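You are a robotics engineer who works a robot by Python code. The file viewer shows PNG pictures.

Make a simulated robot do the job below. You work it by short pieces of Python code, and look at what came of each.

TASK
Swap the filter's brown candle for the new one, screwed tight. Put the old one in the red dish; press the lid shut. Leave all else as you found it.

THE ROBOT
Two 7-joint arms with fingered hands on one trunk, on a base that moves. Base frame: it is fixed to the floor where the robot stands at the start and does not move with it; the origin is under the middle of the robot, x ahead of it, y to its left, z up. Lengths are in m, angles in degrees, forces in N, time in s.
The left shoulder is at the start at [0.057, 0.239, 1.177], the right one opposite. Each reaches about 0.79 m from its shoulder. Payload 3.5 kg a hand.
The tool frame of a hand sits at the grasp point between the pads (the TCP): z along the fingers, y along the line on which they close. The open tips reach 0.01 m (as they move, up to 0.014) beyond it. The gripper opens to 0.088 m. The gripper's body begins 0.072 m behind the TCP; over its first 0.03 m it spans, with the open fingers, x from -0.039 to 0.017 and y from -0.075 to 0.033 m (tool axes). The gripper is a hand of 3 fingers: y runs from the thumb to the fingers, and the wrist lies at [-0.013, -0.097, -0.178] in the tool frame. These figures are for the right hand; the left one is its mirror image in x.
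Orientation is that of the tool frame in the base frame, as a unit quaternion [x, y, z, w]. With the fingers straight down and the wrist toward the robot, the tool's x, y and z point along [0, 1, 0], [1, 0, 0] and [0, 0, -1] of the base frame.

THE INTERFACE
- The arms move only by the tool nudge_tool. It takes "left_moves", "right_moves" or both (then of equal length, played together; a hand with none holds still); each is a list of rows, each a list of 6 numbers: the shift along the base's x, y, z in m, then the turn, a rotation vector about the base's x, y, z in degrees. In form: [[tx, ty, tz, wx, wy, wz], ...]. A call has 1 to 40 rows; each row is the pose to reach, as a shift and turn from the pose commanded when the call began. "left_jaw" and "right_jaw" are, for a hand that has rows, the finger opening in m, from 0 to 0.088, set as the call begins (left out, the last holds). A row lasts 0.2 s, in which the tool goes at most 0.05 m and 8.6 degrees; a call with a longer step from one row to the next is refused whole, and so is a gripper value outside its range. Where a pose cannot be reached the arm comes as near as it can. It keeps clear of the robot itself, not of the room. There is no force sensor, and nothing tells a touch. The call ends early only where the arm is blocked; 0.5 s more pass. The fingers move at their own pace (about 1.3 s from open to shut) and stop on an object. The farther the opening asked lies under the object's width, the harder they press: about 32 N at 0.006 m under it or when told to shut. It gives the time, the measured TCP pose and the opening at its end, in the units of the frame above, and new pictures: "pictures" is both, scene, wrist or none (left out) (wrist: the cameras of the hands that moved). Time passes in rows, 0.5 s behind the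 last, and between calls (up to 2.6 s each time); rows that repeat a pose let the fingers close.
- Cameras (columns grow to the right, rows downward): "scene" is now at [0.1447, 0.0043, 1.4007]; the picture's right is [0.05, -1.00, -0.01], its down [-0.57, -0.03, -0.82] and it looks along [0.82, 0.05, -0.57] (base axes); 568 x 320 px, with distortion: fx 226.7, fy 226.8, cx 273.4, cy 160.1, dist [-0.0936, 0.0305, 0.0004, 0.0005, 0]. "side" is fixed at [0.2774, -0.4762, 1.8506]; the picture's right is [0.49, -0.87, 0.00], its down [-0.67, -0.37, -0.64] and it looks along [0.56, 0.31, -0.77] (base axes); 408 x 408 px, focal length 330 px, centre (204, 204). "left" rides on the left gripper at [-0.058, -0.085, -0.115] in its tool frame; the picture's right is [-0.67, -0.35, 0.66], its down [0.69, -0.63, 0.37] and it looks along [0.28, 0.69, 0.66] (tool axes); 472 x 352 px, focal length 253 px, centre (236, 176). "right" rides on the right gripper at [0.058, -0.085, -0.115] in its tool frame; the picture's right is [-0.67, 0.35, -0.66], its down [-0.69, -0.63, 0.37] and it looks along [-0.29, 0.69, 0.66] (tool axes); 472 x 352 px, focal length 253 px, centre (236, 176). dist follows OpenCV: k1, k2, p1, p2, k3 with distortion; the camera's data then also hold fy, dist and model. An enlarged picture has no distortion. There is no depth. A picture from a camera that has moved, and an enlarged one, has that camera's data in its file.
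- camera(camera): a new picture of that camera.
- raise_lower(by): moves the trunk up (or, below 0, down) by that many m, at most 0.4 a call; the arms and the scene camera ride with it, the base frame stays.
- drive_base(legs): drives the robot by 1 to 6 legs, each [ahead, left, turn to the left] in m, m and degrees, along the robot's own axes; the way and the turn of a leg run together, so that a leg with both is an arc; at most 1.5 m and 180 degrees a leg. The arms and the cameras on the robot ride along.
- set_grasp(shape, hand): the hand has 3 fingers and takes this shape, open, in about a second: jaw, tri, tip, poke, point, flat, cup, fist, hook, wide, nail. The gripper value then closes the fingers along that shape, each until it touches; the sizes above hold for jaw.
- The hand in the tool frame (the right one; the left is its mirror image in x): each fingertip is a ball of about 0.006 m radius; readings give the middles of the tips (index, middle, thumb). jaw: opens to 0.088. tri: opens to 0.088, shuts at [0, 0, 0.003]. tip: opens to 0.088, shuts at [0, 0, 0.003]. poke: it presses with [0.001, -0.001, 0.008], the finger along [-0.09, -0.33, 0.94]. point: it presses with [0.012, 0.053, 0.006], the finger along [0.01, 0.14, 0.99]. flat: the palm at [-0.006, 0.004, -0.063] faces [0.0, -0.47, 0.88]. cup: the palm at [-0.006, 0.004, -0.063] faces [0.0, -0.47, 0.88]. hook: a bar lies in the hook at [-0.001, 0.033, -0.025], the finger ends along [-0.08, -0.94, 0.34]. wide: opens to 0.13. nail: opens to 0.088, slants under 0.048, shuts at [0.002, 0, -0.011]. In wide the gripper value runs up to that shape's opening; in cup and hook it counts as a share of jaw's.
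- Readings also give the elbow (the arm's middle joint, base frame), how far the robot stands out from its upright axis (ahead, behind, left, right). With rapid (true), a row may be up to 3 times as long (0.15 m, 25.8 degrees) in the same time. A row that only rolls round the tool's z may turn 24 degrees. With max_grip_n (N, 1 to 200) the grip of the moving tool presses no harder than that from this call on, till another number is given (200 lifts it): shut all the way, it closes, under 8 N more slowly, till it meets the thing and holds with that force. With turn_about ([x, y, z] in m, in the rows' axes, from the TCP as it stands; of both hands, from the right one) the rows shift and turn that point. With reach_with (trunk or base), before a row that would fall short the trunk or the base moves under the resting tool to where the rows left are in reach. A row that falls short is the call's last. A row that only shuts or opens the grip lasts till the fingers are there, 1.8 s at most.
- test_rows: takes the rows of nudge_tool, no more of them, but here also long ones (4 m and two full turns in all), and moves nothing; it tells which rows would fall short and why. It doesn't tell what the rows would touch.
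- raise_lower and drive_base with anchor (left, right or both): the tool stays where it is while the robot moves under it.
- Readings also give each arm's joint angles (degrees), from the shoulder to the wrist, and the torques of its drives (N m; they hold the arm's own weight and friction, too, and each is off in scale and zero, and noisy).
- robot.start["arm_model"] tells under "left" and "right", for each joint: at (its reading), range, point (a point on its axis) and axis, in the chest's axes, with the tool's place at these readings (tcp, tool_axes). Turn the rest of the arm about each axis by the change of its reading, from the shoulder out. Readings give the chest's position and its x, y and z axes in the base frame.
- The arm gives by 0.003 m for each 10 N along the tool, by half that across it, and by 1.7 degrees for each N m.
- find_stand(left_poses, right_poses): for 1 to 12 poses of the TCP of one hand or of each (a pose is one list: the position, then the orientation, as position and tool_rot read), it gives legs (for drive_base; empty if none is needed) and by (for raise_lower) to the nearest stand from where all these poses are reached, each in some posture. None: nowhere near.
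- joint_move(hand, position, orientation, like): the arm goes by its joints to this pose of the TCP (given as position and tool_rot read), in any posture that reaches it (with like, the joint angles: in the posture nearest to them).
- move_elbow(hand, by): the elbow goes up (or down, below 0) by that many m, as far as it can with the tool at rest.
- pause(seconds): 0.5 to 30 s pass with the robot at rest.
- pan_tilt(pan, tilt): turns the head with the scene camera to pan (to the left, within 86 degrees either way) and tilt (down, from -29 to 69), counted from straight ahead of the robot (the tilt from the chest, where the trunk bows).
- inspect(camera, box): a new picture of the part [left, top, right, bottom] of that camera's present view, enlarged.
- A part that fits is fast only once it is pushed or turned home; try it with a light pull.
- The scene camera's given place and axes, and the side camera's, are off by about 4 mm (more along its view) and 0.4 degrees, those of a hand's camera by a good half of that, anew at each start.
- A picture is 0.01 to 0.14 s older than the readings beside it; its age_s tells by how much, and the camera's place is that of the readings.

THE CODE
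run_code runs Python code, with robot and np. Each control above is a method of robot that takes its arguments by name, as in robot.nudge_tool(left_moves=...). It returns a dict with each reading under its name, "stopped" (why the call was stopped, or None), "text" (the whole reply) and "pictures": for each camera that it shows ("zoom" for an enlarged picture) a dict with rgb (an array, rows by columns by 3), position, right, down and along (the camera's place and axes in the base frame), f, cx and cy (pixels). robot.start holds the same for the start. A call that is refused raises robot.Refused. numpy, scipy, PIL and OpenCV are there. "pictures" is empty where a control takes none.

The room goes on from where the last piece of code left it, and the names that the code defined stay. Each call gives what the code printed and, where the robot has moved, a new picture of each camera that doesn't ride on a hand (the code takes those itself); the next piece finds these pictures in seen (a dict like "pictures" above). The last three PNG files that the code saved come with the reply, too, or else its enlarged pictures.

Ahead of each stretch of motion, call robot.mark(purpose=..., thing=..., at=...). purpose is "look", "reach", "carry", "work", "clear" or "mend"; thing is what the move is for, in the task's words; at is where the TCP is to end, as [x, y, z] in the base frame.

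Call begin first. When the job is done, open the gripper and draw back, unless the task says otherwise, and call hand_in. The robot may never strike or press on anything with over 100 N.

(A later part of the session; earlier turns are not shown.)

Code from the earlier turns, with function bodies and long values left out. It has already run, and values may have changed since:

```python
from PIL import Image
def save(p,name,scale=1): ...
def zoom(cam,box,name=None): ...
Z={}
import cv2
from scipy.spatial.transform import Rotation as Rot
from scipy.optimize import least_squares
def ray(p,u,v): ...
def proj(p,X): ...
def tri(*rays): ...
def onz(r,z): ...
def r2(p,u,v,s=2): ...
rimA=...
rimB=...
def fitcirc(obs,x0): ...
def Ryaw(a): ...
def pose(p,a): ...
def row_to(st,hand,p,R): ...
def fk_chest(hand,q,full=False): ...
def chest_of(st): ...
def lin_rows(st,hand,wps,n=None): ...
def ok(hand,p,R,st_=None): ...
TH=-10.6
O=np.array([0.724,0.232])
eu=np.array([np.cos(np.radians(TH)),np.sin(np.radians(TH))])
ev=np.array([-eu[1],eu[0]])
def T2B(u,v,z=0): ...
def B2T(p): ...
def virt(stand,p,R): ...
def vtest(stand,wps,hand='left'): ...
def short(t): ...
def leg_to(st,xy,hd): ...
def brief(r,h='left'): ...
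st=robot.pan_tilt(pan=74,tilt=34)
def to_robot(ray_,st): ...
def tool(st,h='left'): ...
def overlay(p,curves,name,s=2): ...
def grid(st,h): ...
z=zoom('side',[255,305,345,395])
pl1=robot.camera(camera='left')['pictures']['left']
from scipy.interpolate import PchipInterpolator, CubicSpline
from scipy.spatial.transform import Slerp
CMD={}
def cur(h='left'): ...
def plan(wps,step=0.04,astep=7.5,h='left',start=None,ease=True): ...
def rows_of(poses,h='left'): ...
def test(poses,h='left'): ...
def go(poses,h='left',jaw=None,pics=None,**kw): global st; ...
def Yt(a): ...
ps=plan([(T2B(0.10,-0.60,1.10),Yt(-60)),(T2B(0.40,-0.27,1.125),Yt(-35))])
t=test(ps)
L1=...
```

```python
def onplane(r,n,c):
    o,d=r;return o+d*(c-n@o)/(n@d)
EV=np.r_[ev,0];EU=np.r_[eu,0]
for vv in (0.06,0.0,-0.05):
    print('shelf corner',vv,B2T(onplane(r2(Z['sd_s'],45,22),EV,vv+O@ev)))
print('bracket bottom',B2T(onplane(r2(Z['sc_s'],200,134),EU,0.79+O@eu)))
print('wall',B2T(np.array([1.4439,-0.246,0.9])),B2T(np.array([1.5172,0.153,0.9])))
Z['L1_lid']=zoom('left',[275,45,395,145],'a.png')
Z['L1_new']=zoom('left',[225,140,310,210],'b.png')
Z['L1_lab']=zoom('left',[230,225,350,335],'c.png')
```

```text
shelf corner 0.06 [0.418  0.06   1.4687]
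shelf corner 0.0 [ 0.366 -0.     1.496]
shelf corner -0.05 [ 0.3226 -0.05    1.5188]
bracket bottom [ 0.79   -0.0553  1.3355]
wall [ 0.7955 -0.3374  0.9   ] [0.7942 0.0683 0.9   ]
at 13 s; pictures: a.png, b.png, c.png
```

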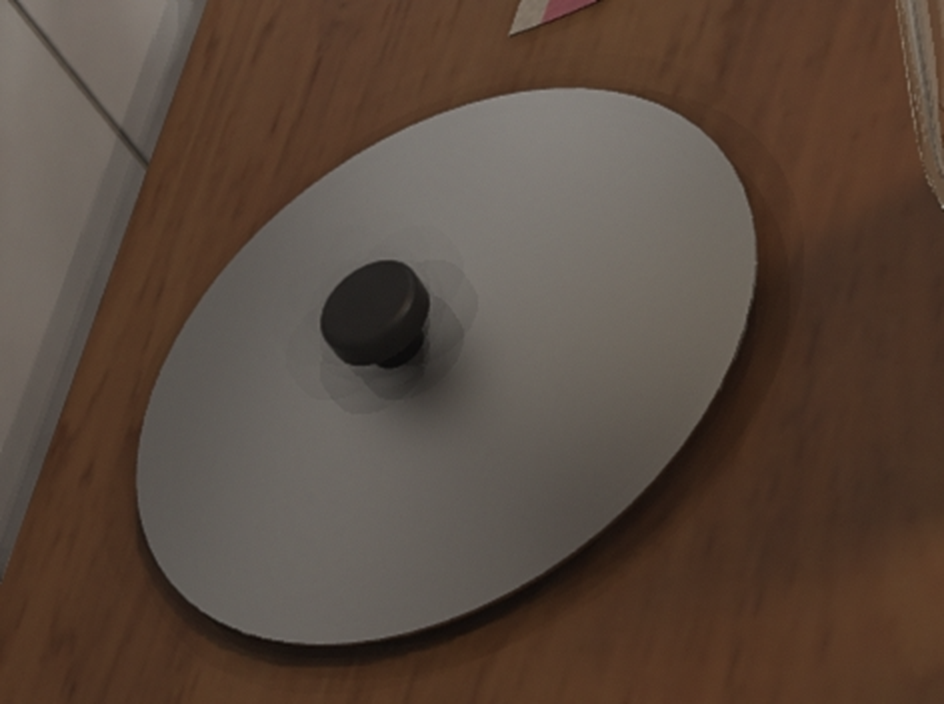

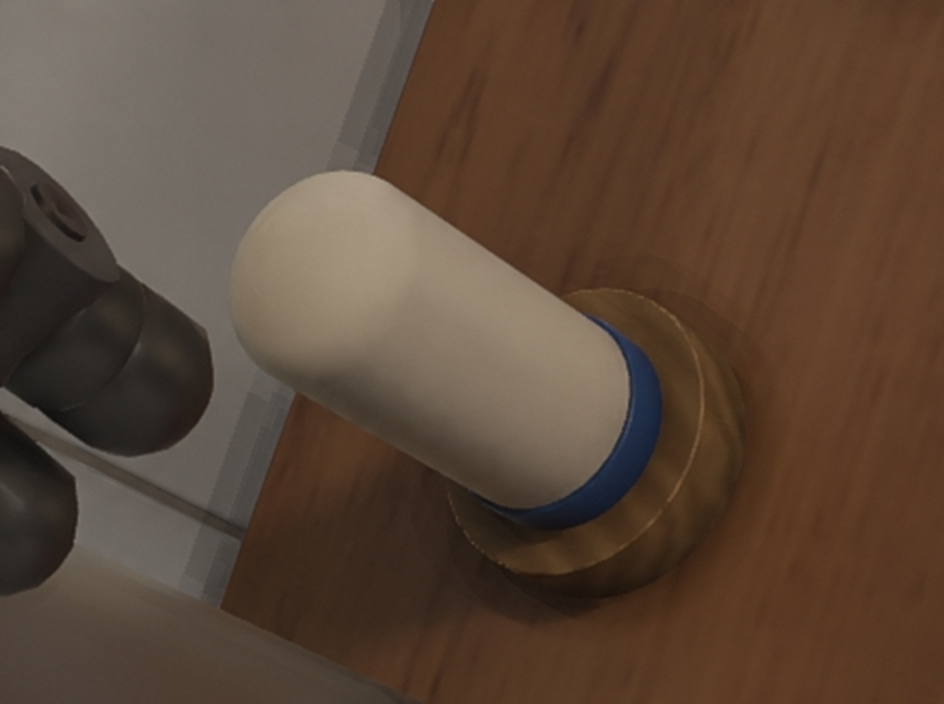

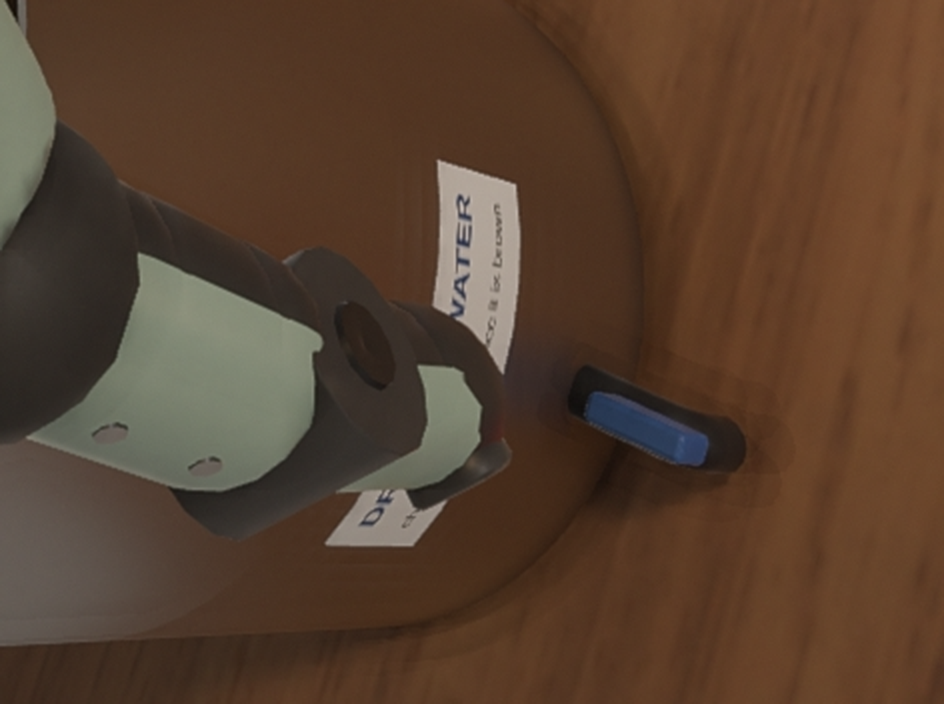

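```python
lg=leg_to(st,T2B(-0.217,-0.365),st['robot x, y, heading'][2]);print(lg)
robot.mark(purpose='reach',thing='brown candle',at=list(map(float,T2B(0.575,-0.25,1.125))))
st=robot.drive_base(legs=[lg]);CMD.clear();brief(st)
print(B2T(np.r_[st['robot x, y, heading'][:2],0]),B2T(tool(st)[0]))
L2=robot.camera(camera='left')['pictures']['left'];save(L2,'a.png',2);stL2=st
Z['body3']=zoom('side',[60,200,260,400],'b.png')
```

```text
[0.04081204730734188, 0.17149796634013031, 0.0]
t 14.9 stopped None |pos [1.2466, -0.1136, 1.1281] rot [0.926, 0.378, -0.002, -0.003] open 0.0678
  q [-7.6, 72.5, 86.5, 68.8, 97.9, -134.6, 26.1] tau [-0.83, 15.87, 2.34, 3.03, 0.43, 0.24, 0.02] elbow [0.9772, -0.0125, 1.1085] base [0.4494, -0.0845, -80.4] chest [0.4503, -0.0907, 1.1735]
[-0.2117 -0.3616  0.    ] [ 0.5773 -0.2436  1.1281]
at 15 s; pictures: scene, side, a.png, b.png
```

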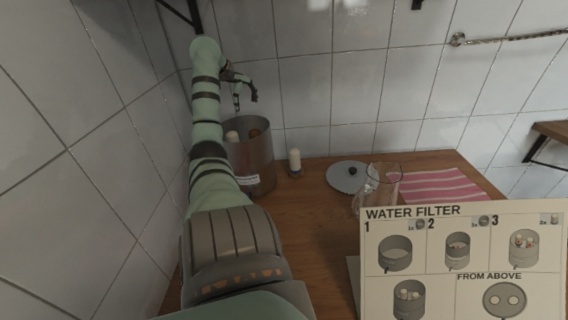

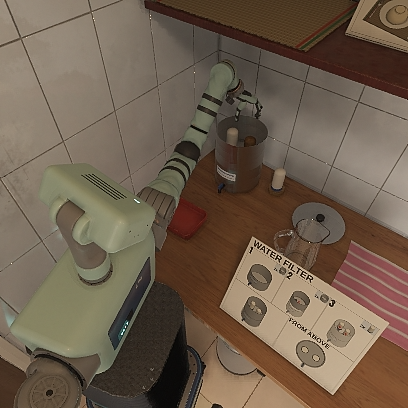

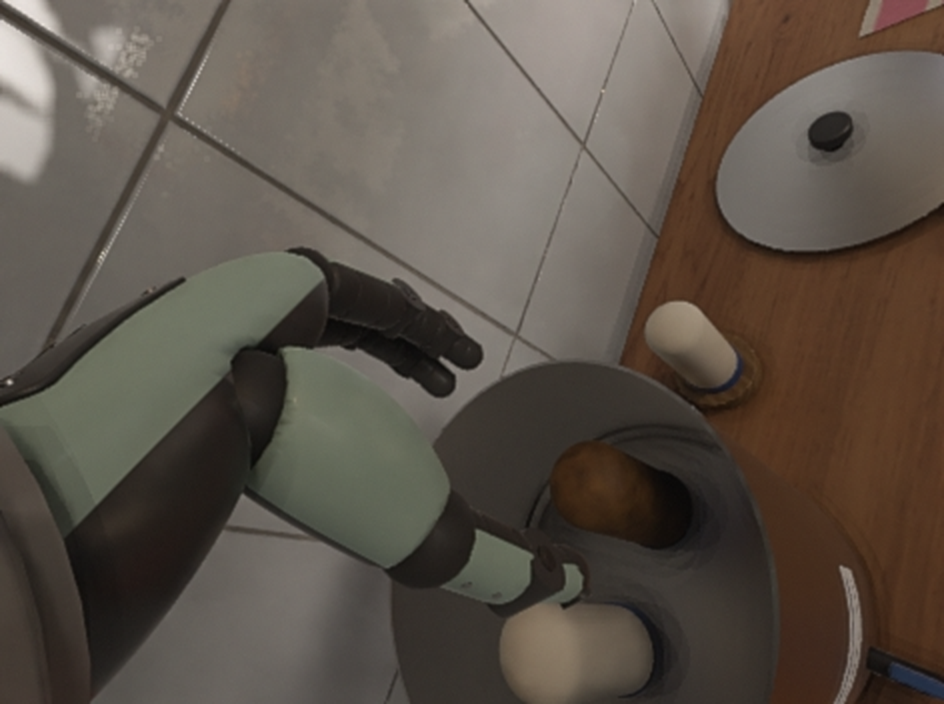

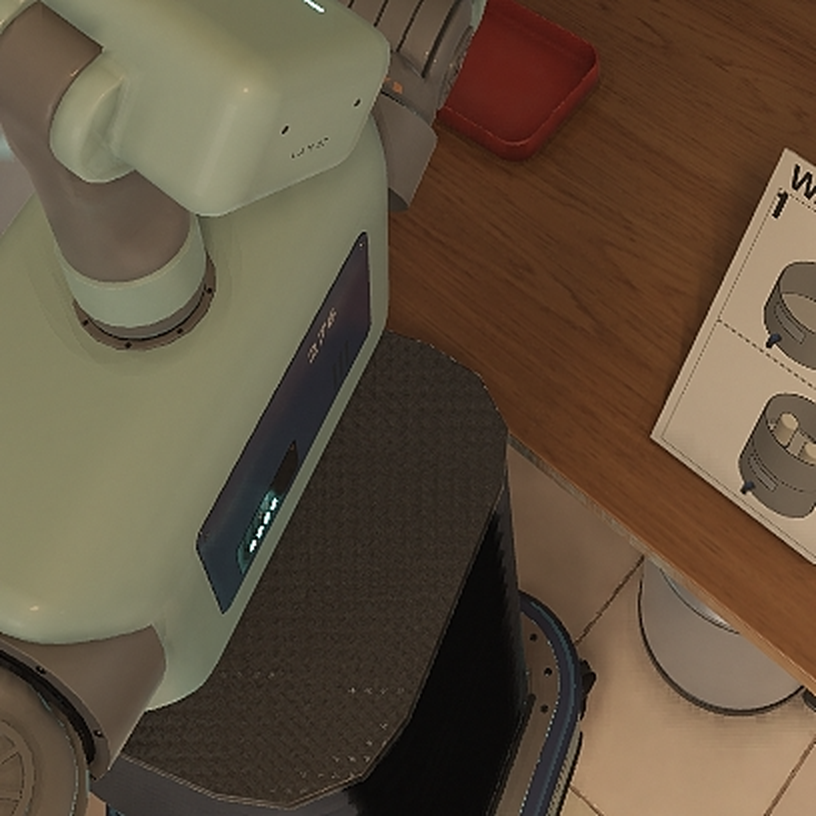

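```python
Z['L2_f']=zoom('left',[190,170,430,352],'a.png')
Z['L2_b']=zoom('left',[262,205,362,285],'b.png')
Z['L2_n']=zoom('left',[300,20,472,215],'c.png')
```

```text
at 15 s; pictures: a.png, b.png, c.png
```

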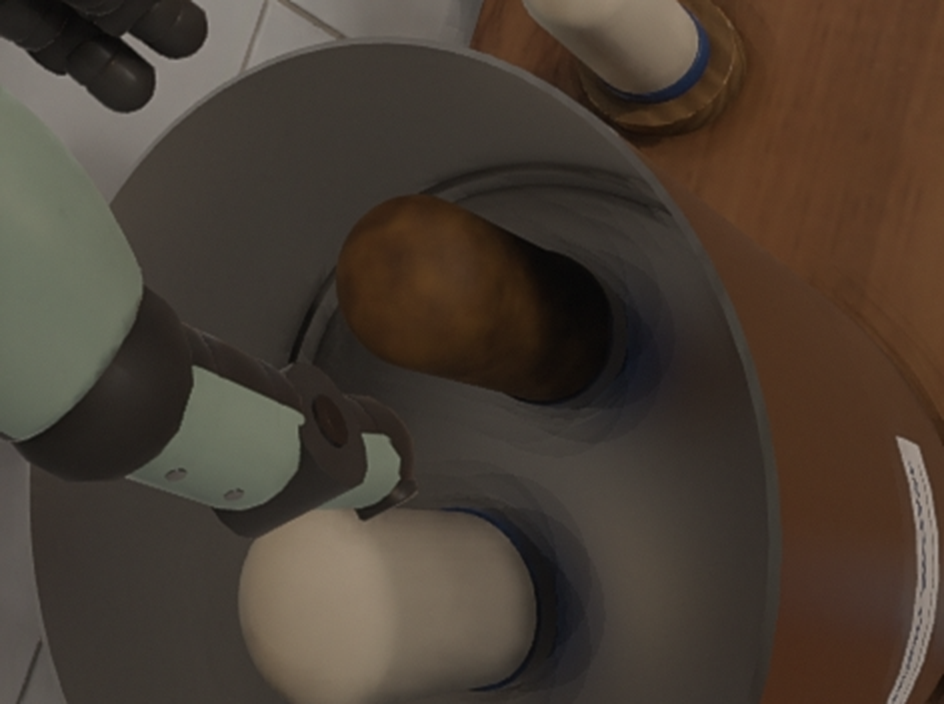

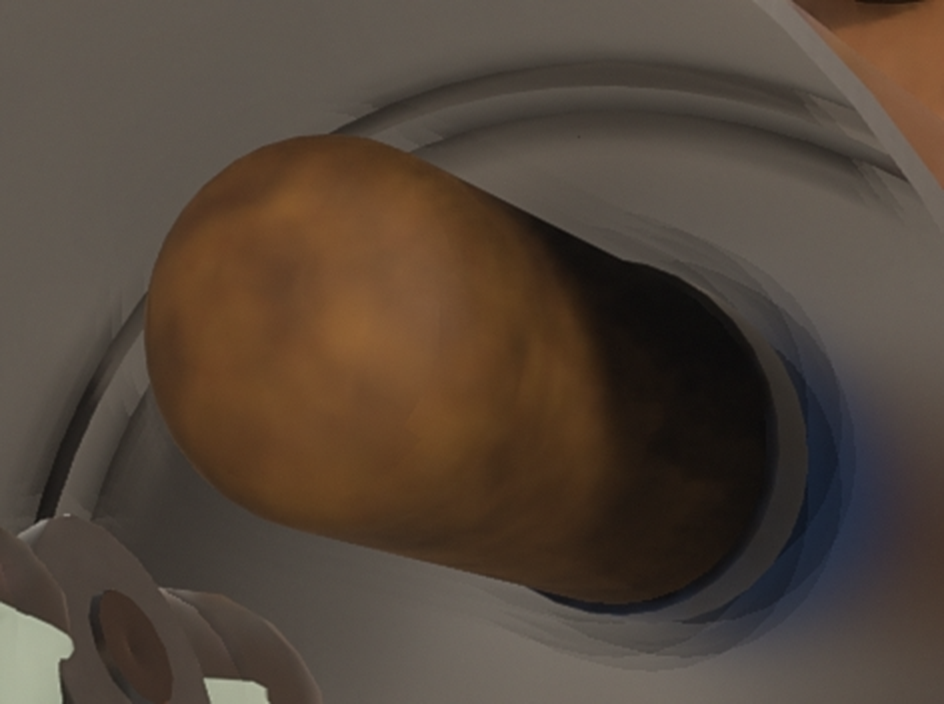

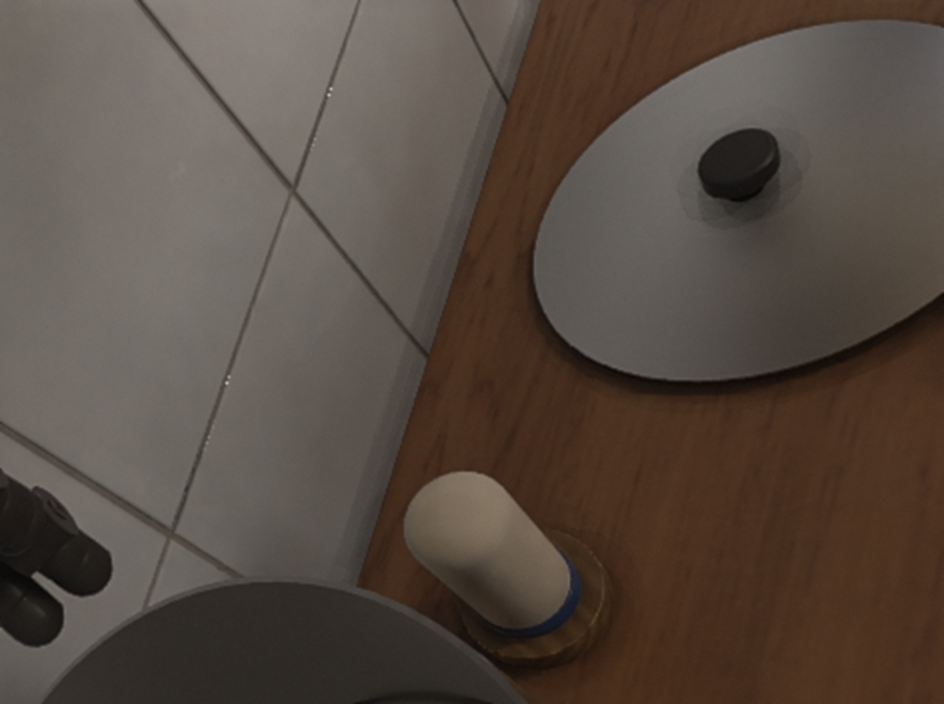

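```python
Z['sc_f2']=zoom('scene',[205,60,320,205],'a.png')
Z['sc_n2']=zoom('scene',[275,135,385,205],'b.png')
Z['sd_f2']=zoom('side',[205,85,295,175],'c.png')
```

```text
at 15 s; pictures: a.png, b.png, c.png
```

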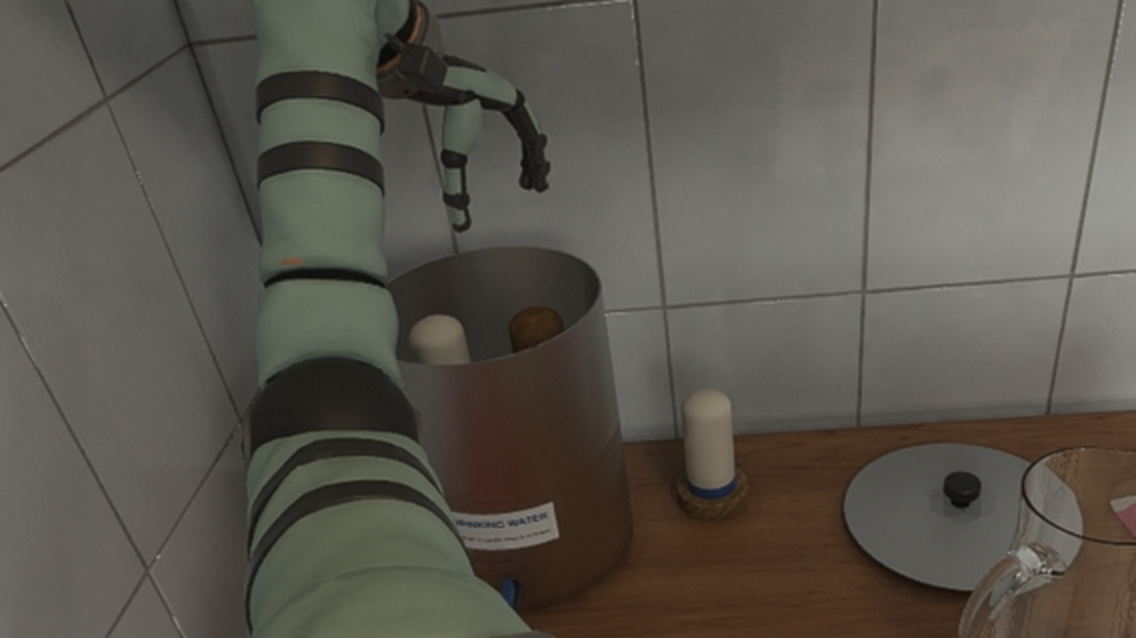

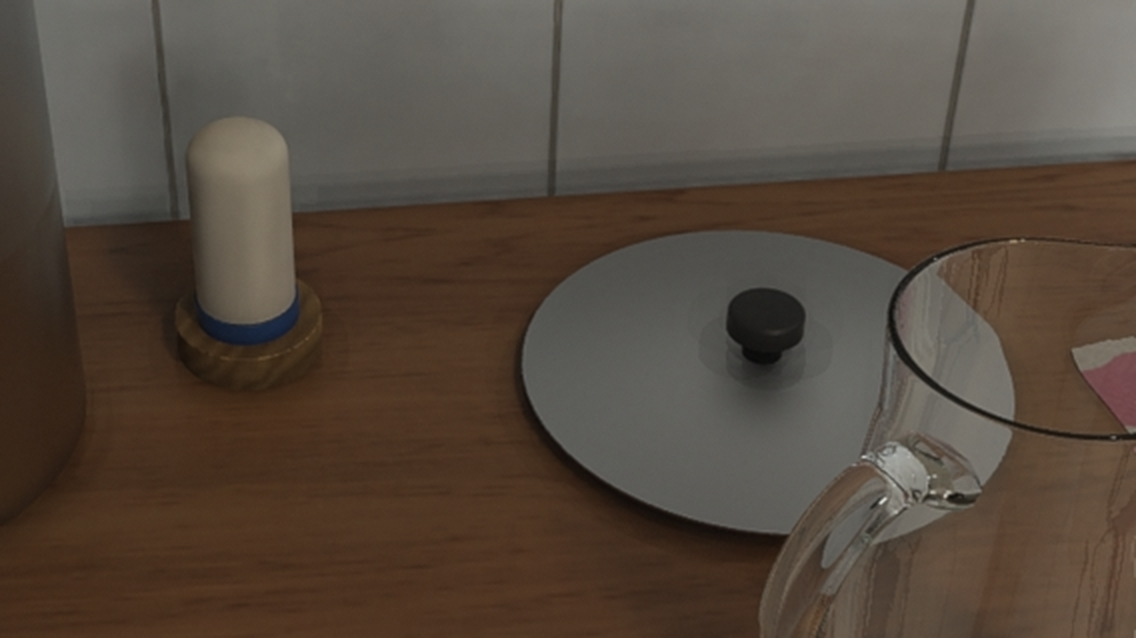

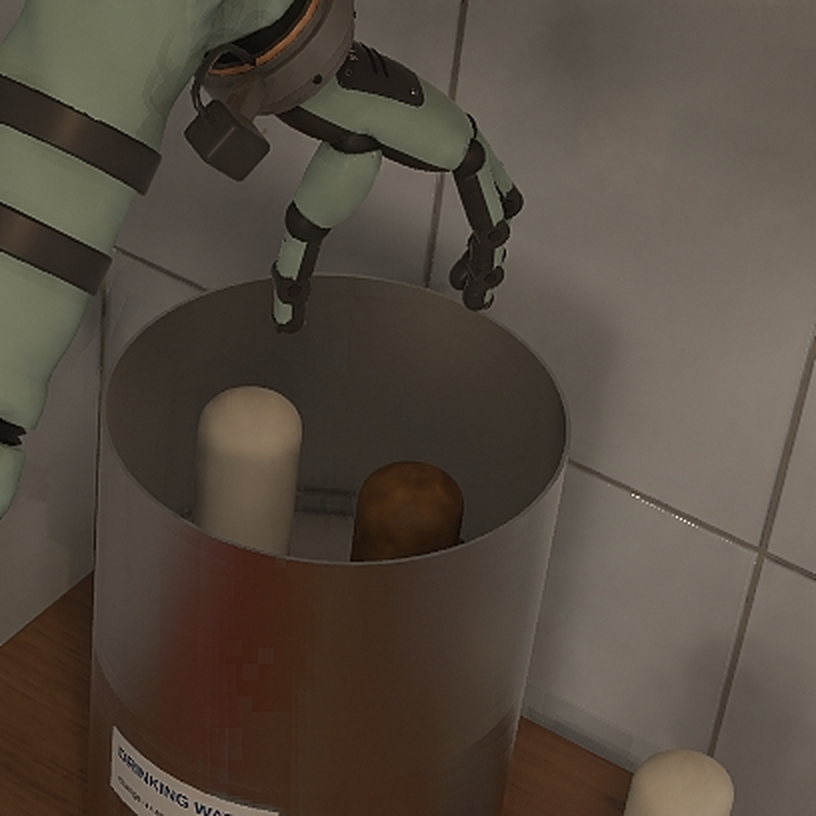

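```python
Z['L1']=L1;Z['L2']=L2
def grp(k):
    return 'side' if k.startswith('sd') else 'scene' if k.startswith('sc') else 'right' if k.startswith('r_') else 'left'
def shot(k): return tuple(np.round(Z[k]['position'],4))
PT={
'tl':{'sc_f':(372,393),'sd_f':(113,517),'r_f':(287,141),'sc_f1':(418,431),'L1_lab':(326,545)},
'tr':{'sc_f':(526,405),'sd_f':(279,603),'r_f':(409,314),'sc_f1':(569,417),'L1_lab':(438,160),'L2_f':(897,436),'sc_f2':(553,502)},
'br':{'sc_f':(522,462),'sd_f':(274,664),'r_f':(358,370),'sc_f1':(578,471),'L1_lab':(516,184),'L2_f':(918,446),'sc_f2':(559,538)},
'bl':{'sc_f':(371,449),'sd_f':(110,573),'r_f':(238,203),'sc_f1':(431,481),'L1_lab':(413,545)},
'X1':{'sc_f':(704,205),'sd_f':(760,346),'r_f':(752,352),'sc_f1':(726,170),'sc_f2':(665,307),'L2_n':(172,535)},
'X2':{'sc_f':(1005,224),'sc_f1':(1006,146),'sc_f2':(864,291),'L2_n':(293,190),'L1':(456,187),'sd_s':(594,488)},
'X3':{'L1':(101,194),'L2':(170,114),'sc_s':(389,233),'sd_s':(513,240)},
'cloth':{'sd_l':(737,456),'L1_lid':(510,35),'sc_n2':(1072,348),'L2':(860,37)},
'knob':{'sd_l':(457,245),'L1_lid':(368,298),'L2_n':(737,155),'sc_n2':(766,305),'sc_l1':(442,310)},
}
p_,R_=tool(stL2);tips=p_+R_.apply(stL2['left_fingertips'])
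KN=[(tips[0],'L2_f',(177,28)),(tips[1],'L2_f',(125,81)),(tips[2],'sd_f2',(289,317)),(tips[0],'sd_f2',(479,294)),(tips[2],'sc_f2',(460,220)),(tips[0],'sc_f2',(541,183))]
CIRC={'rim':{'sc_f':rimA,'sd_f':rimB,'L2_f':[(112,203),(200,101),(290,53),(390,37),(480,53),(570,96),(660,178),(720,275),(765,410),(780,540),(770,660),(30,500),(40,610),(62,695)],
   'sc_f1':[(301,170),(350,116),(430,84),(520,74),(600,87),(636,123),(600,164),(520,199),(420,214),(340,205)],'sc_f2':[(430,261),(510,247),(575,256),(602,287),(560,335),(480,361)],'L1':[(261,540),(275,615),(320,652)]},
 'lid':{'sd_l':[(202,260),(260,155),(390,112),(540,150),(650,250),(682,350),(620,450),(500,489)],'L1_lid':[(136,470),(180,320),(300,192),(450,108),(570,87),(700,128),(757,260),(700,420),(560,563),(340,644),(200,610)],
  'L2_n':[(533,265),(580,156),(700,66),(880,20),(560,337),(700,380),(860,341)],'sc_n2':[(522,365),(580,272),(730,231),(860,250),(580,459),(700,521),(770,534)]}}
CAP={'brown':{'L2_b':[(146,330),(170,232),(240,159),(330,134),(410,153),(520,208),(600,250),(165,420),(220,490),(290,527),(400,554),(500,579)],'sd_f':[(357,295),(372,266),(410,252),(448,265),(464,297),(353,340),(461,325)],'sc_f':[(507,162),(520,143),(546,136),(570,143),(583,158)],'sc_f2':[(509,332),(515,314),(536,306),(557,313),(564,328)],'sc_f1':[(509,186),(518,160),(546,150),(572,157),(582,173)]},
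'white':{'L2_f':[(239,600),(256,540),(262,668),(420,508),(440,694)],'sd_f':[(198,222),(214,190),(250,177),(287,190),(302,224),(195,300),(293,320)],'sc_f':[(369,152),(382,134),(407,127),(431,135),(443,160)],'sc_f2':[(409,340),(416,322),(437,314),(457,321),(468,350)]},
'new':{'L1_new':[(231,290),(262,208),(345,170),(400,189),(500,254),(570,303),(255,362),(330,411),(430,470)],'L2_n':[(404,525),(420,488),(465,471),(500,487),(540,531),(420,562),(460,598)],'sd_f':[(634,575),(650,551),(684,541),(717,553),(734,590),(614,660),(716,670)],'sc_n2':[(186,160),(202,128),(238,116),(272,126),(289,158),(194,260),(294,260)],'r_f':[(650,458),(683,475),(693,505),(680,537),(620,584),(570,520)]}}
def raycorr(k,uv,cal,noise=None):
    p=Z[k];M=np.array([p['right'],p['down'],p['along']]).T
    o,d=r2(p,*uv);c=cal[grp(k)].copy()
    if noise is not None and shot(k) in noise: c=c+noise[shot(k)]
    return o+M@c[:3],M@Rot.from_rotvec(c[3:]).apply(M.T@d)
def capdist(o,d,c,r,k=1.0):
    # vertical cylinder with its top at c, dome squashed by k
    S=np.array([1,1,1/k]);o=(o-c)*S;d=d*S;d=d/np.linalg.norm(d)
    t=-(o[:2]@d[:2])/(d[:2]@d[:2]);X=o+t*d
    if X[2]<=0: return np.hypot(*X[:2])-r
    return np.linalg.norm(np.cross(o,d))-r
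def circdist(o,d,c,r,n=np.array([0,0,1.])):
    X=o+d*((c-o)@n)/(d@n);e=X-c;rr=np.linalg.norm(e);e/=rr
    tg=np.cross(n,e);m=np.cross(d,tg);m/=np.linalg.norm(m)
    return (rr-r)*abs(e@m)
groups=['side','scene','left','right']
def BA():
    ks=set(k for D in (PT,CIRC,CAP) for v in D.values() for k in v)
    shots=sorted(set(shot(k) for k in ks if grp(k)!='side'))
    names=list(PT)
    x0=np.r_[np.zeros(24+6*len(shots)),np.concatenate([tri(*[r2(Z[k],*q) for k,q in PT[n].items()])[0] for n in names]),[1.29,-.074,1.03,.103],[1.21,-.48,.77,.108],[1.29,-.118,.985],[1.3,-.03,.985],[1.315,-.263,.86],0.023,0.9]
    def un(x):
        cal={g:x[6*i:6*i+6] for i,g in enumerate(groups)};i=24
        noise={s:x[i+6*j:i+6*j+6] for j,s in enumerate(shots)};i+=6*len(shots)
        P={n:x[i+3*j:i+3*j+3] for j,n in enumerate(names)};i+=3*len(names)
        P['rim']=x[i:i+4];P['lid']=x[i+4:i+8];i+=8
        for n in ('brown','white','new'): P[n]=x[i:i+3];i+=3
        P['r']=x[i];P['k']=x[i+1]
        return cal,noise,P
    def sig(k,o,X): return 1.0/Z[k]['f']*np.linalg.norm(X-o)
    def res(x):
        cal,noise,P=un(x);out=[]
        for g in groups:
            s=0.6 if g in('left','right') else 1
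            out+=list(cal[g][:3]/(np.array([.003,.003,.005])*s))+list(cal[g][3:]/np.radians(0.35*s))
        for n in noise.values(): out+=list(n[:3]/0.0006)+list(n[3:]/np.radians(0.1))
        for n in names:
            for k,q in PT[n].items():
                o,d=raycorr(k,q,cal,noise);out+=list(np.cross(P[n]-o,d)/sig(k,o,P[n])/(2 if n=='knob' else 1))
        for X,k,q in KN:
            o,d=raycorr(k,q,cal,noise);out+=list(np.cross(X-o,d)/0.0015)
        for n,v in CIRC.items():
            for k,qs in v.items():
                for q in qs:
                    o,d=raycorr(k,q,cal,noise);out.append(circdist(o,d,P[n][:3],P[n][3])/sig(k,o,P[n][:3])/1.3)
        for n,v in CAP.items():
            for k,qs in v.items():
                for q in qs:
                    o,d=raycorr(k,q,cal,noise);out.append(capdist(o,d,P[n],P['r'],P['k'])/sig(k,o,P[n])/1.3)
        return np.array(out)
    s=least_squares(res,x0,x_scale=0.001,loss='soft_l1',f_scale=2,max_nfev=15)
    print('rms',np.sqrt(np.mean(s.fun**2)),np.abs(s.fun).max())
    return un(s.x)
cal,noise,PP=BA()
for g in groups: print(g,cal[g][:3],np.degrees(cal[g][3:]))
for n in noise.values(): print('  n',n[:3],np.degrees(n[3:]))
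for k,v in PP.items(): print(k,v)
```

```text
rms 0.6175224493306845 2.4330155069268753
side [-0.0009 -0.001   0.0014] [ 0.0701 -0.0859 -0.197 ]
scene [ 0.0019  0.0018 -0.0011] [-0.0953  0.1598  0.1797]
left [-0.0012  0.0029 -0.002 ] [-0.0662 -0.0247  0.0276]
right [ 0.0005 -0.0005 -0.0008] [0.0502 0.043  0.0083]
  n [ 0.0003  0.     -0.0001] [-0.0042  0.1167  0.0327]
  n [ 0.0001 -0.0001 -0.0002] [0.0379 0.034  0.006 ]
  n [-0.     -0.0001 -0.    ] [0.0177 0.0038 0.0039]
  n [-0.      0.0003 -0.    ] [-0.0813 -0.0038  0.1012]
  n [-0.0004  0.0001 -0.0003] [0.0046 0.0041 0.0051]
  n [0.0001 0.0004 0.0001] [-0.0527 -0.0213  0.0159]
tl [ 1.2141 -0.0137  0.8721]
tr [ 1.196  -0.1085  0.8762]
br [ 1.1962 -0.1087  0.8361]
bl [ 1.2141 -0.0139  0.8333]
X1 [ 1.4304 -0.247   0.9164]
X2 [ 1.3898 -0.441   0.923 ]
X3 [ 1.4277 -0.2455  1.2167]
cloth [ 1.1979 -0.6214  0.7653]
knob [ 1.2127 -0.4803  0.8104]
rim [ 1.2941 -0.0759  1.0253  0.1031]
lid [ 1.2152 -0.4826  0.7713  0.1058]
brown [ 1.2909 -0.119   0.9879]
white [ 1.3038 -0.0322  0.9885]
new [ 1.3094 -0.2653  0.8635]
r 0.02422119928449306
k 0.9001877815162869
at 15 s; pictures: none, as the robot has not moved
```

```python
def BA(nt=0.0006,nr=0.1,verbose=False):
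    ks=set(k for D in (PT,CIRC,CAP) for v in D.values() for k in v)
    shots=sorted(set(shot(k) for k in ks if grp(k)!='side'))
    names=list(PT)
    x0=np.r_[np.zeros(24+6*len(shots)),np.concatenate([tri(*[r2(Z[k],*q) for k,q in PT[n].items()])[0] for n in names]),[1.29,-.074,1.03,.103],[1.21,-.48,.77,.108],[1.29,-.118,.985],[1.3,-.03,.985],[1.315,-.263,.86],0.023,0.9]
    def un(x):
        cal={g:x[6*i:6*i+6] for i,g in enumerate(groups)};i=24
        noise={s:x[i+6*j:i+6*j+6] for j,s in enumerate(shots)};i+=6*len(shots)
        P={n:x[i+3*j:i+3*j+3] for j,n in enumerate(names)};i+=3*len(names)
        P['rim']=x[i:i+4];P['lid']=x[i+4:i+8];i+=8
        for n in ('brown','white','new'): P[n]=x[i:i+3];i+=3
        P['r']=x[i];P['k']=x[i+1]
        return cal,noise,P
    def sig(k,o,X): return 1.0/Z[k]['f']*np.linalg.norm(X-o)
    def res(x,pr=False):
        cal,noise,P=un(x);out=[]
        for g in groups:
            s=0.6 if g in('left','right') else 1
            out+=list(cal[g][:3]/(np.array([.003,.003,.005])*s))+list(cal[g][3:]/np.radians(0.35*s))
        for n in noise.values(): out+=list(n[:3]/nt)+list(n[3:]/np.radians(nr))
        out+=list(np.array([P['X1'][2]-P['X2'][2],P['tl'][2]-P['tr'][2],P['bl'][2]-P['br'][2],*(P['X3']-P['X1'])[:2],*(P['tl']-P['bl'])[:2],*(P['tr']-P['br'])[:2],*(P['knob'][:2]-P['lid'][:2]),P['brown'][2]-P['white'][2],*((P['brown'][:2]+P['white'][:2])/2-P['rim'][:2])/3])/0.0003)
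        for n in names:
            for k,q in PT[n].items():
                o,d=raycorr(k,q,cal,noise);e=np.cross(P[n]-o,d)/sig(k,o,P[n])/(2 if n=='knob' else 1);out+=list(e)
                if pr and np.linalg.norm(e)>1.5: print(n,k,np.linalg.norm(e))
        for X,k,q in KN:
            o,d=raycorr(k,q,cal,noise);e=np.cross(X-o,d)/0.0015;out+=list(e)
            if pr: print('tip',k,e)
        for n,v in CIRC.items():
            for k,qs in v.items():
                e=[]
                for q in qs:
                    o,d=raycorr(k,q,cal,noise);e.append(circdist(o,d,P[n][:3],P[n][3])/sig(k,o,P[n][:3])/1.3)
                out+=e
                if pr: print(n,k,np.round(e,1))
        for n,v in CAP.items():
            for k,qs in v.items():
                e=[]
                for q in qs:
                    o,d=raycorr(k,q,cal,noise);e.append(capdist(o,d,P[n],P['r'],P['k'])/sig(k,o,P[n])/1.3)
                out+=e
                if pr: print(n,k,np.round(e,1))
        return np.array(out)
    s=least_squares(res,x0,x_scale=0.001,loss='soft_l1',f_scale=2,max_nfev=15)
    print('rms',np.sqrt(np.mean(s.fun**2)),np.abs(s.fun).max(),s.status)
    if verbose: res(s.x,True)
    return un(s.x)
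cal,noise,PP=BA(0.002,0.25,True)
for g in groups: print(g,cal[g][:3],np.degrees(cal[g][3:]))
for s,n in noise.items(): print('  n',np.array(s),n[:3],np.degrees(n[3:]))
for k,v in PP.items(): print(k,v)
```

```text
rms 0.45481695664550686 2.1840657864829334 0
cloth sc_n2 1.8388478579215073
tip L2_f [0.45   0.4019 0.2986]
tip L2_f [0.2507 0.4514 0.1289]
tip sd_f2 [0.3131 0.6149 0.7392]
tip sd_f2 [ 0.7443 -0.3537  0.8564]
tip sc_f2 [ 0.2833 -0.8094  0.5227]
tip sc_f2 [-0.0302 -0.9765 -0.0856]
rim sc_f [ 0.5 -0.4  0.4  0.4 -0.1 -0.5  0.  -0.1 -0.2 -0.2  0.5  0.3]
rim sd_f [-0.2  1.4  1.3  0.1 -0.7 -2.2 -0.8  1.   0.4 -0.1 -0.2 -1.3]
rim L2_f [-1.3  0.4  0.2  0.2 -0.2  0.4  0.7  0.2 -0.3 -0.1  0.2 -0.5  0.   0.3]
rim sc_f1 [-0.   0.1  1.1  0.4 -0.7  0.5 -0.3 -0.1 -0.3 -0.5]
rim sc_f2 [ 0.3 -0.2  0.1  0.6  0.1 -0.3]
rim L1 [ 0.3 -1.  -0.9]
lid sd_l [-0.8 -2.   0.2  0.2 -0.7  0.3 -1.1 -0.1]
lid L1_lid [ 0.   2.1  0.4  0.4  0.1 -0.1  0.2  0.1  0.6  0.6  0.4]
lid L2_n [ 0.2  0.3 -0.2 -0.   0.7 -0.  -0.2]
lid sc_n2 [ 0.  -1.2 -0.7 -0.2 -0.9  0.2  0.6]
brown L2_b [-0.4 -0.3  0.3  0.6 -0.2 -0.1 -0.6  0.6  0.5 -0.1 -0.4 -0.5]
brown sd_f [ 0.1  0.2 -0.5 -0.2 -0.2 -0.4 -0.3]
brown sc_f [ 0.1  0.2 -0.4 -0.   0.5]
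brown sc_f2 [-0.3  0.  -0.5  0.1  0.1]
brown sc_f1 [-0.2  0.1 -0.8 -0.1 -0.5]
white L2_f [ 0.6  0.3 -0.3  0.  -0. ]
white sd_f [ 0.1  0.2 -0.3  0.  -0.4 -0.7 -0.3]
white sc_f [ 0.   0.3  0.1  0.4 -0.1]
white sc_f2 [-0.   0.2 -0.2  0.  -0.1]
new L1_new [-0.6  0.1  0.8 -0.3  0.9  0.6  0.6  0.5  1.2]
new L2_n [ 0.1  0.8  0.7 -0.3  0.2 -0.3 -0. ]
new sd_f [-0.5  0.2  0.  -0.  -0.5 -0.4  0.2]
new sc_n2 [-0.1 -0.  -0.8 -0.1 -0.3  0.1 -0.5]
new r_f [ 0.3 -0.1 -0.2 -0.1 -0.6 -0.7]
side [ 0.0006 -0.0003  0.0034] [ 0.0926 -0.0922 -0.2074]
scene [ 0.0011  0.0018 -0.0001] [-0.0527  0.225   0.3978]
left [-0.0009  0.0009 -0.0003] [-0.0921  0.0449  0.0513]
right [ 0.0003 -0.     -0.0008] [0.0439 0.0781 0.0059]
  n [0.1447 0.0043 1.4007] [ 0.0006  0.0001 -0.0001] [0.0086 0.1126 0.0854]
  n [ 0.3613 -0.1643  1.2646] [ 0.0004 -0.     -0.0004] [0.0511 0.0897 0.0069]
  n [ 0.364  -0.1363  1.3994] [-0.0001  0.     -0.0001] [-0.0117  0.0432  0.0588]
  n [ 0.5473 -0.1459  1.3968] [0.0001 0.0009 0.0002] [-0.0384  0.0283  0.1811]
  n [ 0.9654 -0.0861  1.2419] [-0.0009  0.0003 -0.0005] [-0.0628  0.03   -0.0255]
  n [ 1.1441 -0.0952  1.2424] [-0.0001  0.001   0.0004] [-0.043   0.021   0.0851]
tl [ 1.211  -0.016   0.8757]
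tr [ 1.1965 -0.11    0.8758]
br [ 1.1964 -0.11    0.8364]
bl [ 1.2111 -0.016   0.8364]
X1 [ 1.4281 -0.2481  0.9177]
X2 [ 1.3944 -0.4458  0.9178]
X3 [ 1.4281 -0.2481  1.2154]
cloth [ 1.1986 -0.6224  0.7634]
knob [ 1.2155 -0.4835  0.8058]
rim [ 1.2952 -0.0777  1.0244  0.1031]
lid [ 1.2155 -0.4835  0.7703  0.1057]
brown [ 1.2899 -0.1204  0.9897]
white [ 1.303  -0.0343  0.9897]
new [ 1.3075 -0.2657  0.8656]
r 0.023936101401134727
k 0.9000502052706365
at 15 s; pictures: none, as the robot has not moved
```

```python
_ls=least_squares
def least_squares(f,x0,**k):
    if k.get('x_scale')==0.001: return _ls(f,x0,x_scale='jac',max_nfev=40)
    return _ls(f,x0,**k)
cal,noise,PP=BA(0.001,0.15)
for g in groups: print(g,cal[g][:3],np.degrees(cal[g][3:]))
for s,n in noise.items(): print('  n',np.array(s),n[:3],np.degrees(n[3:]))
for k,v in PP.items(): print(k,v)
def corr(p,g):
    M=np.array([p['right'],p['down'],p['along']]).T;c=cal[g];q=dict(p)
    q['position']=np.array(p['position'])+M@c[:3];M2=M@Rot.from_rotvec(c[3:]).as_matrix()
    q['right'],q['down'],q['along']=M2.T;return q
def circ(c,r,R=None):
    a=np.linspace(0,2*np.pi,90);X=np.stack([r*np.cos(a),r*np.sin(a),0*a],1)
    return np.array(c)+(X if R is None else R.apply(X))
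b=PP['brown'];rc=PP['r']
overlay(corr(Z['L2_f'],'left'),[(circ(PP['rim'][:3],PP['rim'][3]),(0,255,0)),(circ(b,rc),(255,255,0)),(circ(b-[0,0,0.08],rc),(255,255,0)),(circ(PP['white'],rc),(255,255,0)),(circ(PP['white']-[0,0,0.08],rc),(255,255,0))],'a.png')
n=PP['new']
overlay(corr(Z['sc_n2'],'scene'),[(circ(n-[0,0,h],rc),(255,255,0)) for h in (0,0.08,0.09)]+[(circ([n[0],n[1],0.757],0.034),(0,255,0))],'b.png')
overlay(corr(Z['L1_new'],'left'),[(circ(n-[0,0,h],rc),(255,255,0)) for h in (0,0.08,0.09)]+[(circ([n[0],n[1],0.757],0.034),(0,255,0))],'c.png')
```

```text
rms 0.42527956300688 2.061915852189402 2
side [-0.0001  0.0002 -0.0003] [ 0.0393  0.0008 -0.288 ]
scene [-0.0003  0.0024  0.0002] [-0.0875  0.412   0.5042]
left [-0.0007  0.0005  0.0018] [-0.1966 -0.0189 -0.0161]
right [ 0.0005 -0.      0.    ] [0.0042 0.0869 0.0446]
  n [0.1447 0.0043 1.4007] [ 0.0001 -0.      0.    ] [0.0115 0.0507 0.026 ]
  n [ 0.3613 -0.1643  1.2646] [ 0.0001 -0.      0.    ] [0.0021 0.0443 0.0228]
  n [ 0.364  -0.1363  1.3994] [-0.0001 -0.     -0.0001] [0.0064 0.01   0.0075]
  n [ 0.5473 -0.1459  1.3968] [-0.0001  0.0003  0.0001] [-0.0339  0.015   0.059 ]
  n [ 0.9654 -0.0861  1.2419] [-0.0002 -0.0003 -0.0002] [-0.0322  0.0103 -0.0351]
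  n [ 1.1441 -0.0952  1.2424] [-0.0001  0.0004  0.0004] [-0.0681 -0.0199  0.0269]
tl [ 1.2123 -0.0172  0.8736]
tr [ 1.198  -0.1113  0.8737]
br [ 1.1979 -0.1113  0.8342]
bl [ 1.2124 -0.0172  0.8343]
X1 [ 1.4327 -0.2501  0.9141]
X2 [ 1.3995 -0.4495  0.9142]
X3 [ 1.4328 -0.25    1.2139]
cloth [ 1.2026 -0.627   0.7587]
knob [ 1.2192 -0.4871  0.8013]
rim [ 1.2969 -0.0786  1.0227  0.1034]
lid [ 1.2193 -0.4871  0.7659  0.1064]
brown [ 1.2912 -0.1215  0.9903]
white [ 1.3042 -0.0354  0.9904]
new [ 1.3102 -0.2674  0.8649]
r 0.0238797547095534
k 0.7704612311899781
at 15 s; pictures: a.png, b.png, c.png
```

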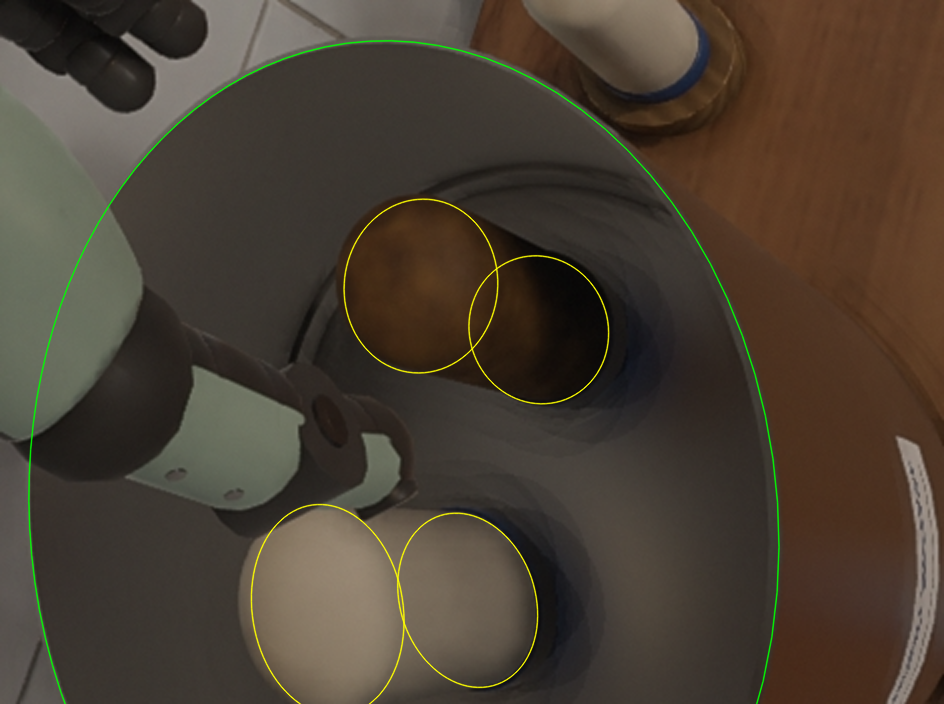

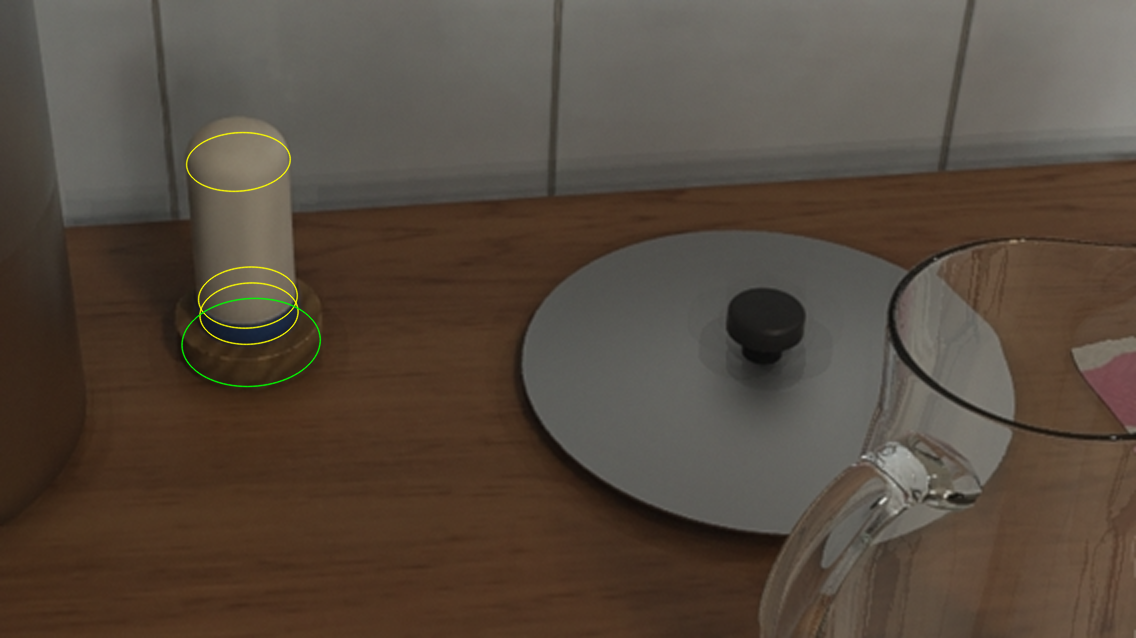

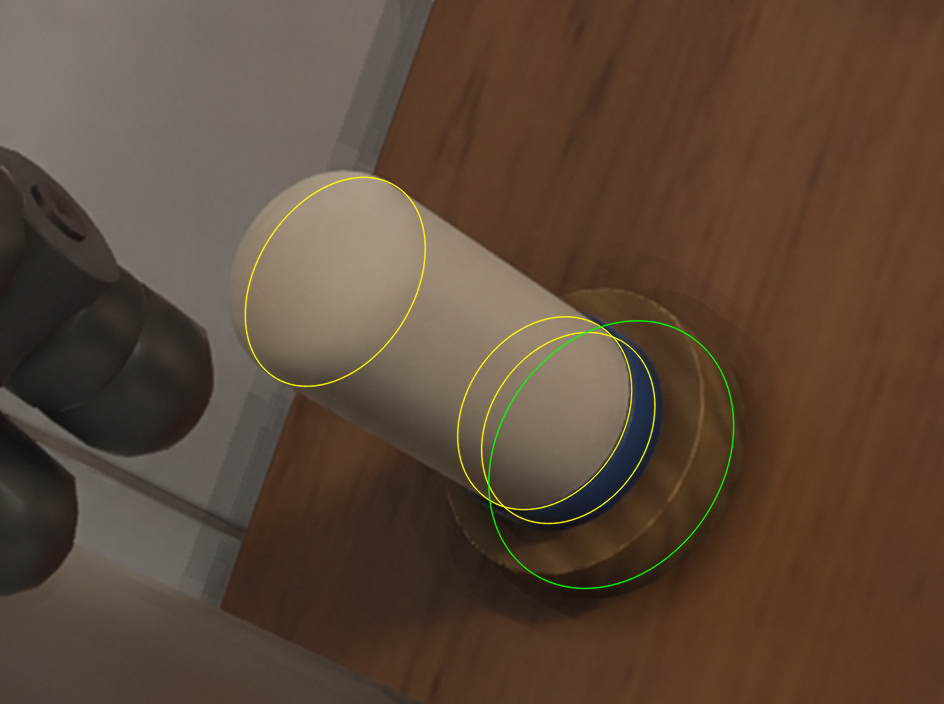

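```python
cb=np.array([1.2912,-0.1215,0.975]);UP=np.array([0,0,1.])
ps=plan([(cb+0.10*UP,Yt(-52)),(cb+0.055*UP,Yt(-58))],step=0.03)
print(test(ps+[(cb,Yt(-58))]+[(cb,Yt(a)) for a in range(-50,111,10)]))
print(test(ps+[(cb,Yt(-58))]+[(cb,Yt(a)) for a in range(-60,-91,-5)]))
robot.mark(purpose='reach',thing='brown candle',at=list(map(float,cb)))
go(ps,jaw=0.063,pics='wrist');stL3=st;print(st['left_fingertips'])
Z['L3']=zoom('left',[190,140,430,320]);Z['sd_f3']=zoom('side',[205,85,295,175])
def model(): return [(circ(PP['rim'][:3],PP['rim'][3]),(0,255,0)),(circ(b,rc),(255,255,0)),(circ(b-[0,0,0.08],rc),(255,255,0)),(circ(PP['white'],rc),(255,255,0))]
def tipdots(st):
    p,R=tool(st);return [(p+R.apply([t]),(255,0,0)) for t in st['left_fingertips']]
overlay(corr(Z['L3'],'left'),model()+tipdots(st),'a.png');overlay(corr(Z['sd_f3'],'side'),model()+tipdots(st),'b.png')
```

```text
left hand would fall short: row 23, 24 (row 23: the arm is stretched; short by 0.0 m and 4.0 degrees; no clear posture reaches the last pose from here; it does with the base 0.071 m ahead and 0.071 to the left; it does with the tool turned by [5.0, -30.0, 0.0] degrees about the base axes; with reach_with the robot looks for a place from which the rows are in reach)
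left fingertips at the last pose, as now bent (base frame): [[1.29, -0.082, 0.97], [1.276, -0.084, 0.971], [1.298, -0.161, 0.971]]
left hand would fall short: row 10, 11, 12, 13, 14 (row 10: the arm is stretched; short by 0.002 m and 5.0 degrees; no clear posture reaches the last pose from here; it does with the base 0.0 m ahead and 0.1 to the left; it does with the tool turned by [17.0, -25.0, 0.0] degrees about the base axes; with reach_with the robot looks for a place from which the rows are in reach)
left fingertips at the last pose, as now bent (base frame): [[1.28, -0.159, 0.97], [1.293, -0.161, 0.971], [1.299, -0.082, 0.971]]
t 16.6 stopped None |pos [1.2908, -0.1199, 1.0292] rot [0.983, 0.186, 0.001, 0.003] open 0.062
  q [1.6, 77.9, 82.1, 33.6, 88.2, -117.4, -23.3] tau [-0.2, 17.86, 0.64, 4.59, 0.57, 0.25, 0.05] elbow [0.984, -0.0445, 1.1356] base [0.4492, -0.0845, -80.4] chest [0.4492, -0.0907, 1.1751]
  err [-0.0004  0.0016 -0.0008] [-0.3164 -0.1763  0.0293]
[[-0.0044, 0.0372, 0.0036], [0.0094, 0.0369, 0.0033], [0.0002, -0.0377, 0.0018]]
at 17 s; pictures: scene, side, a.png, b.png
```

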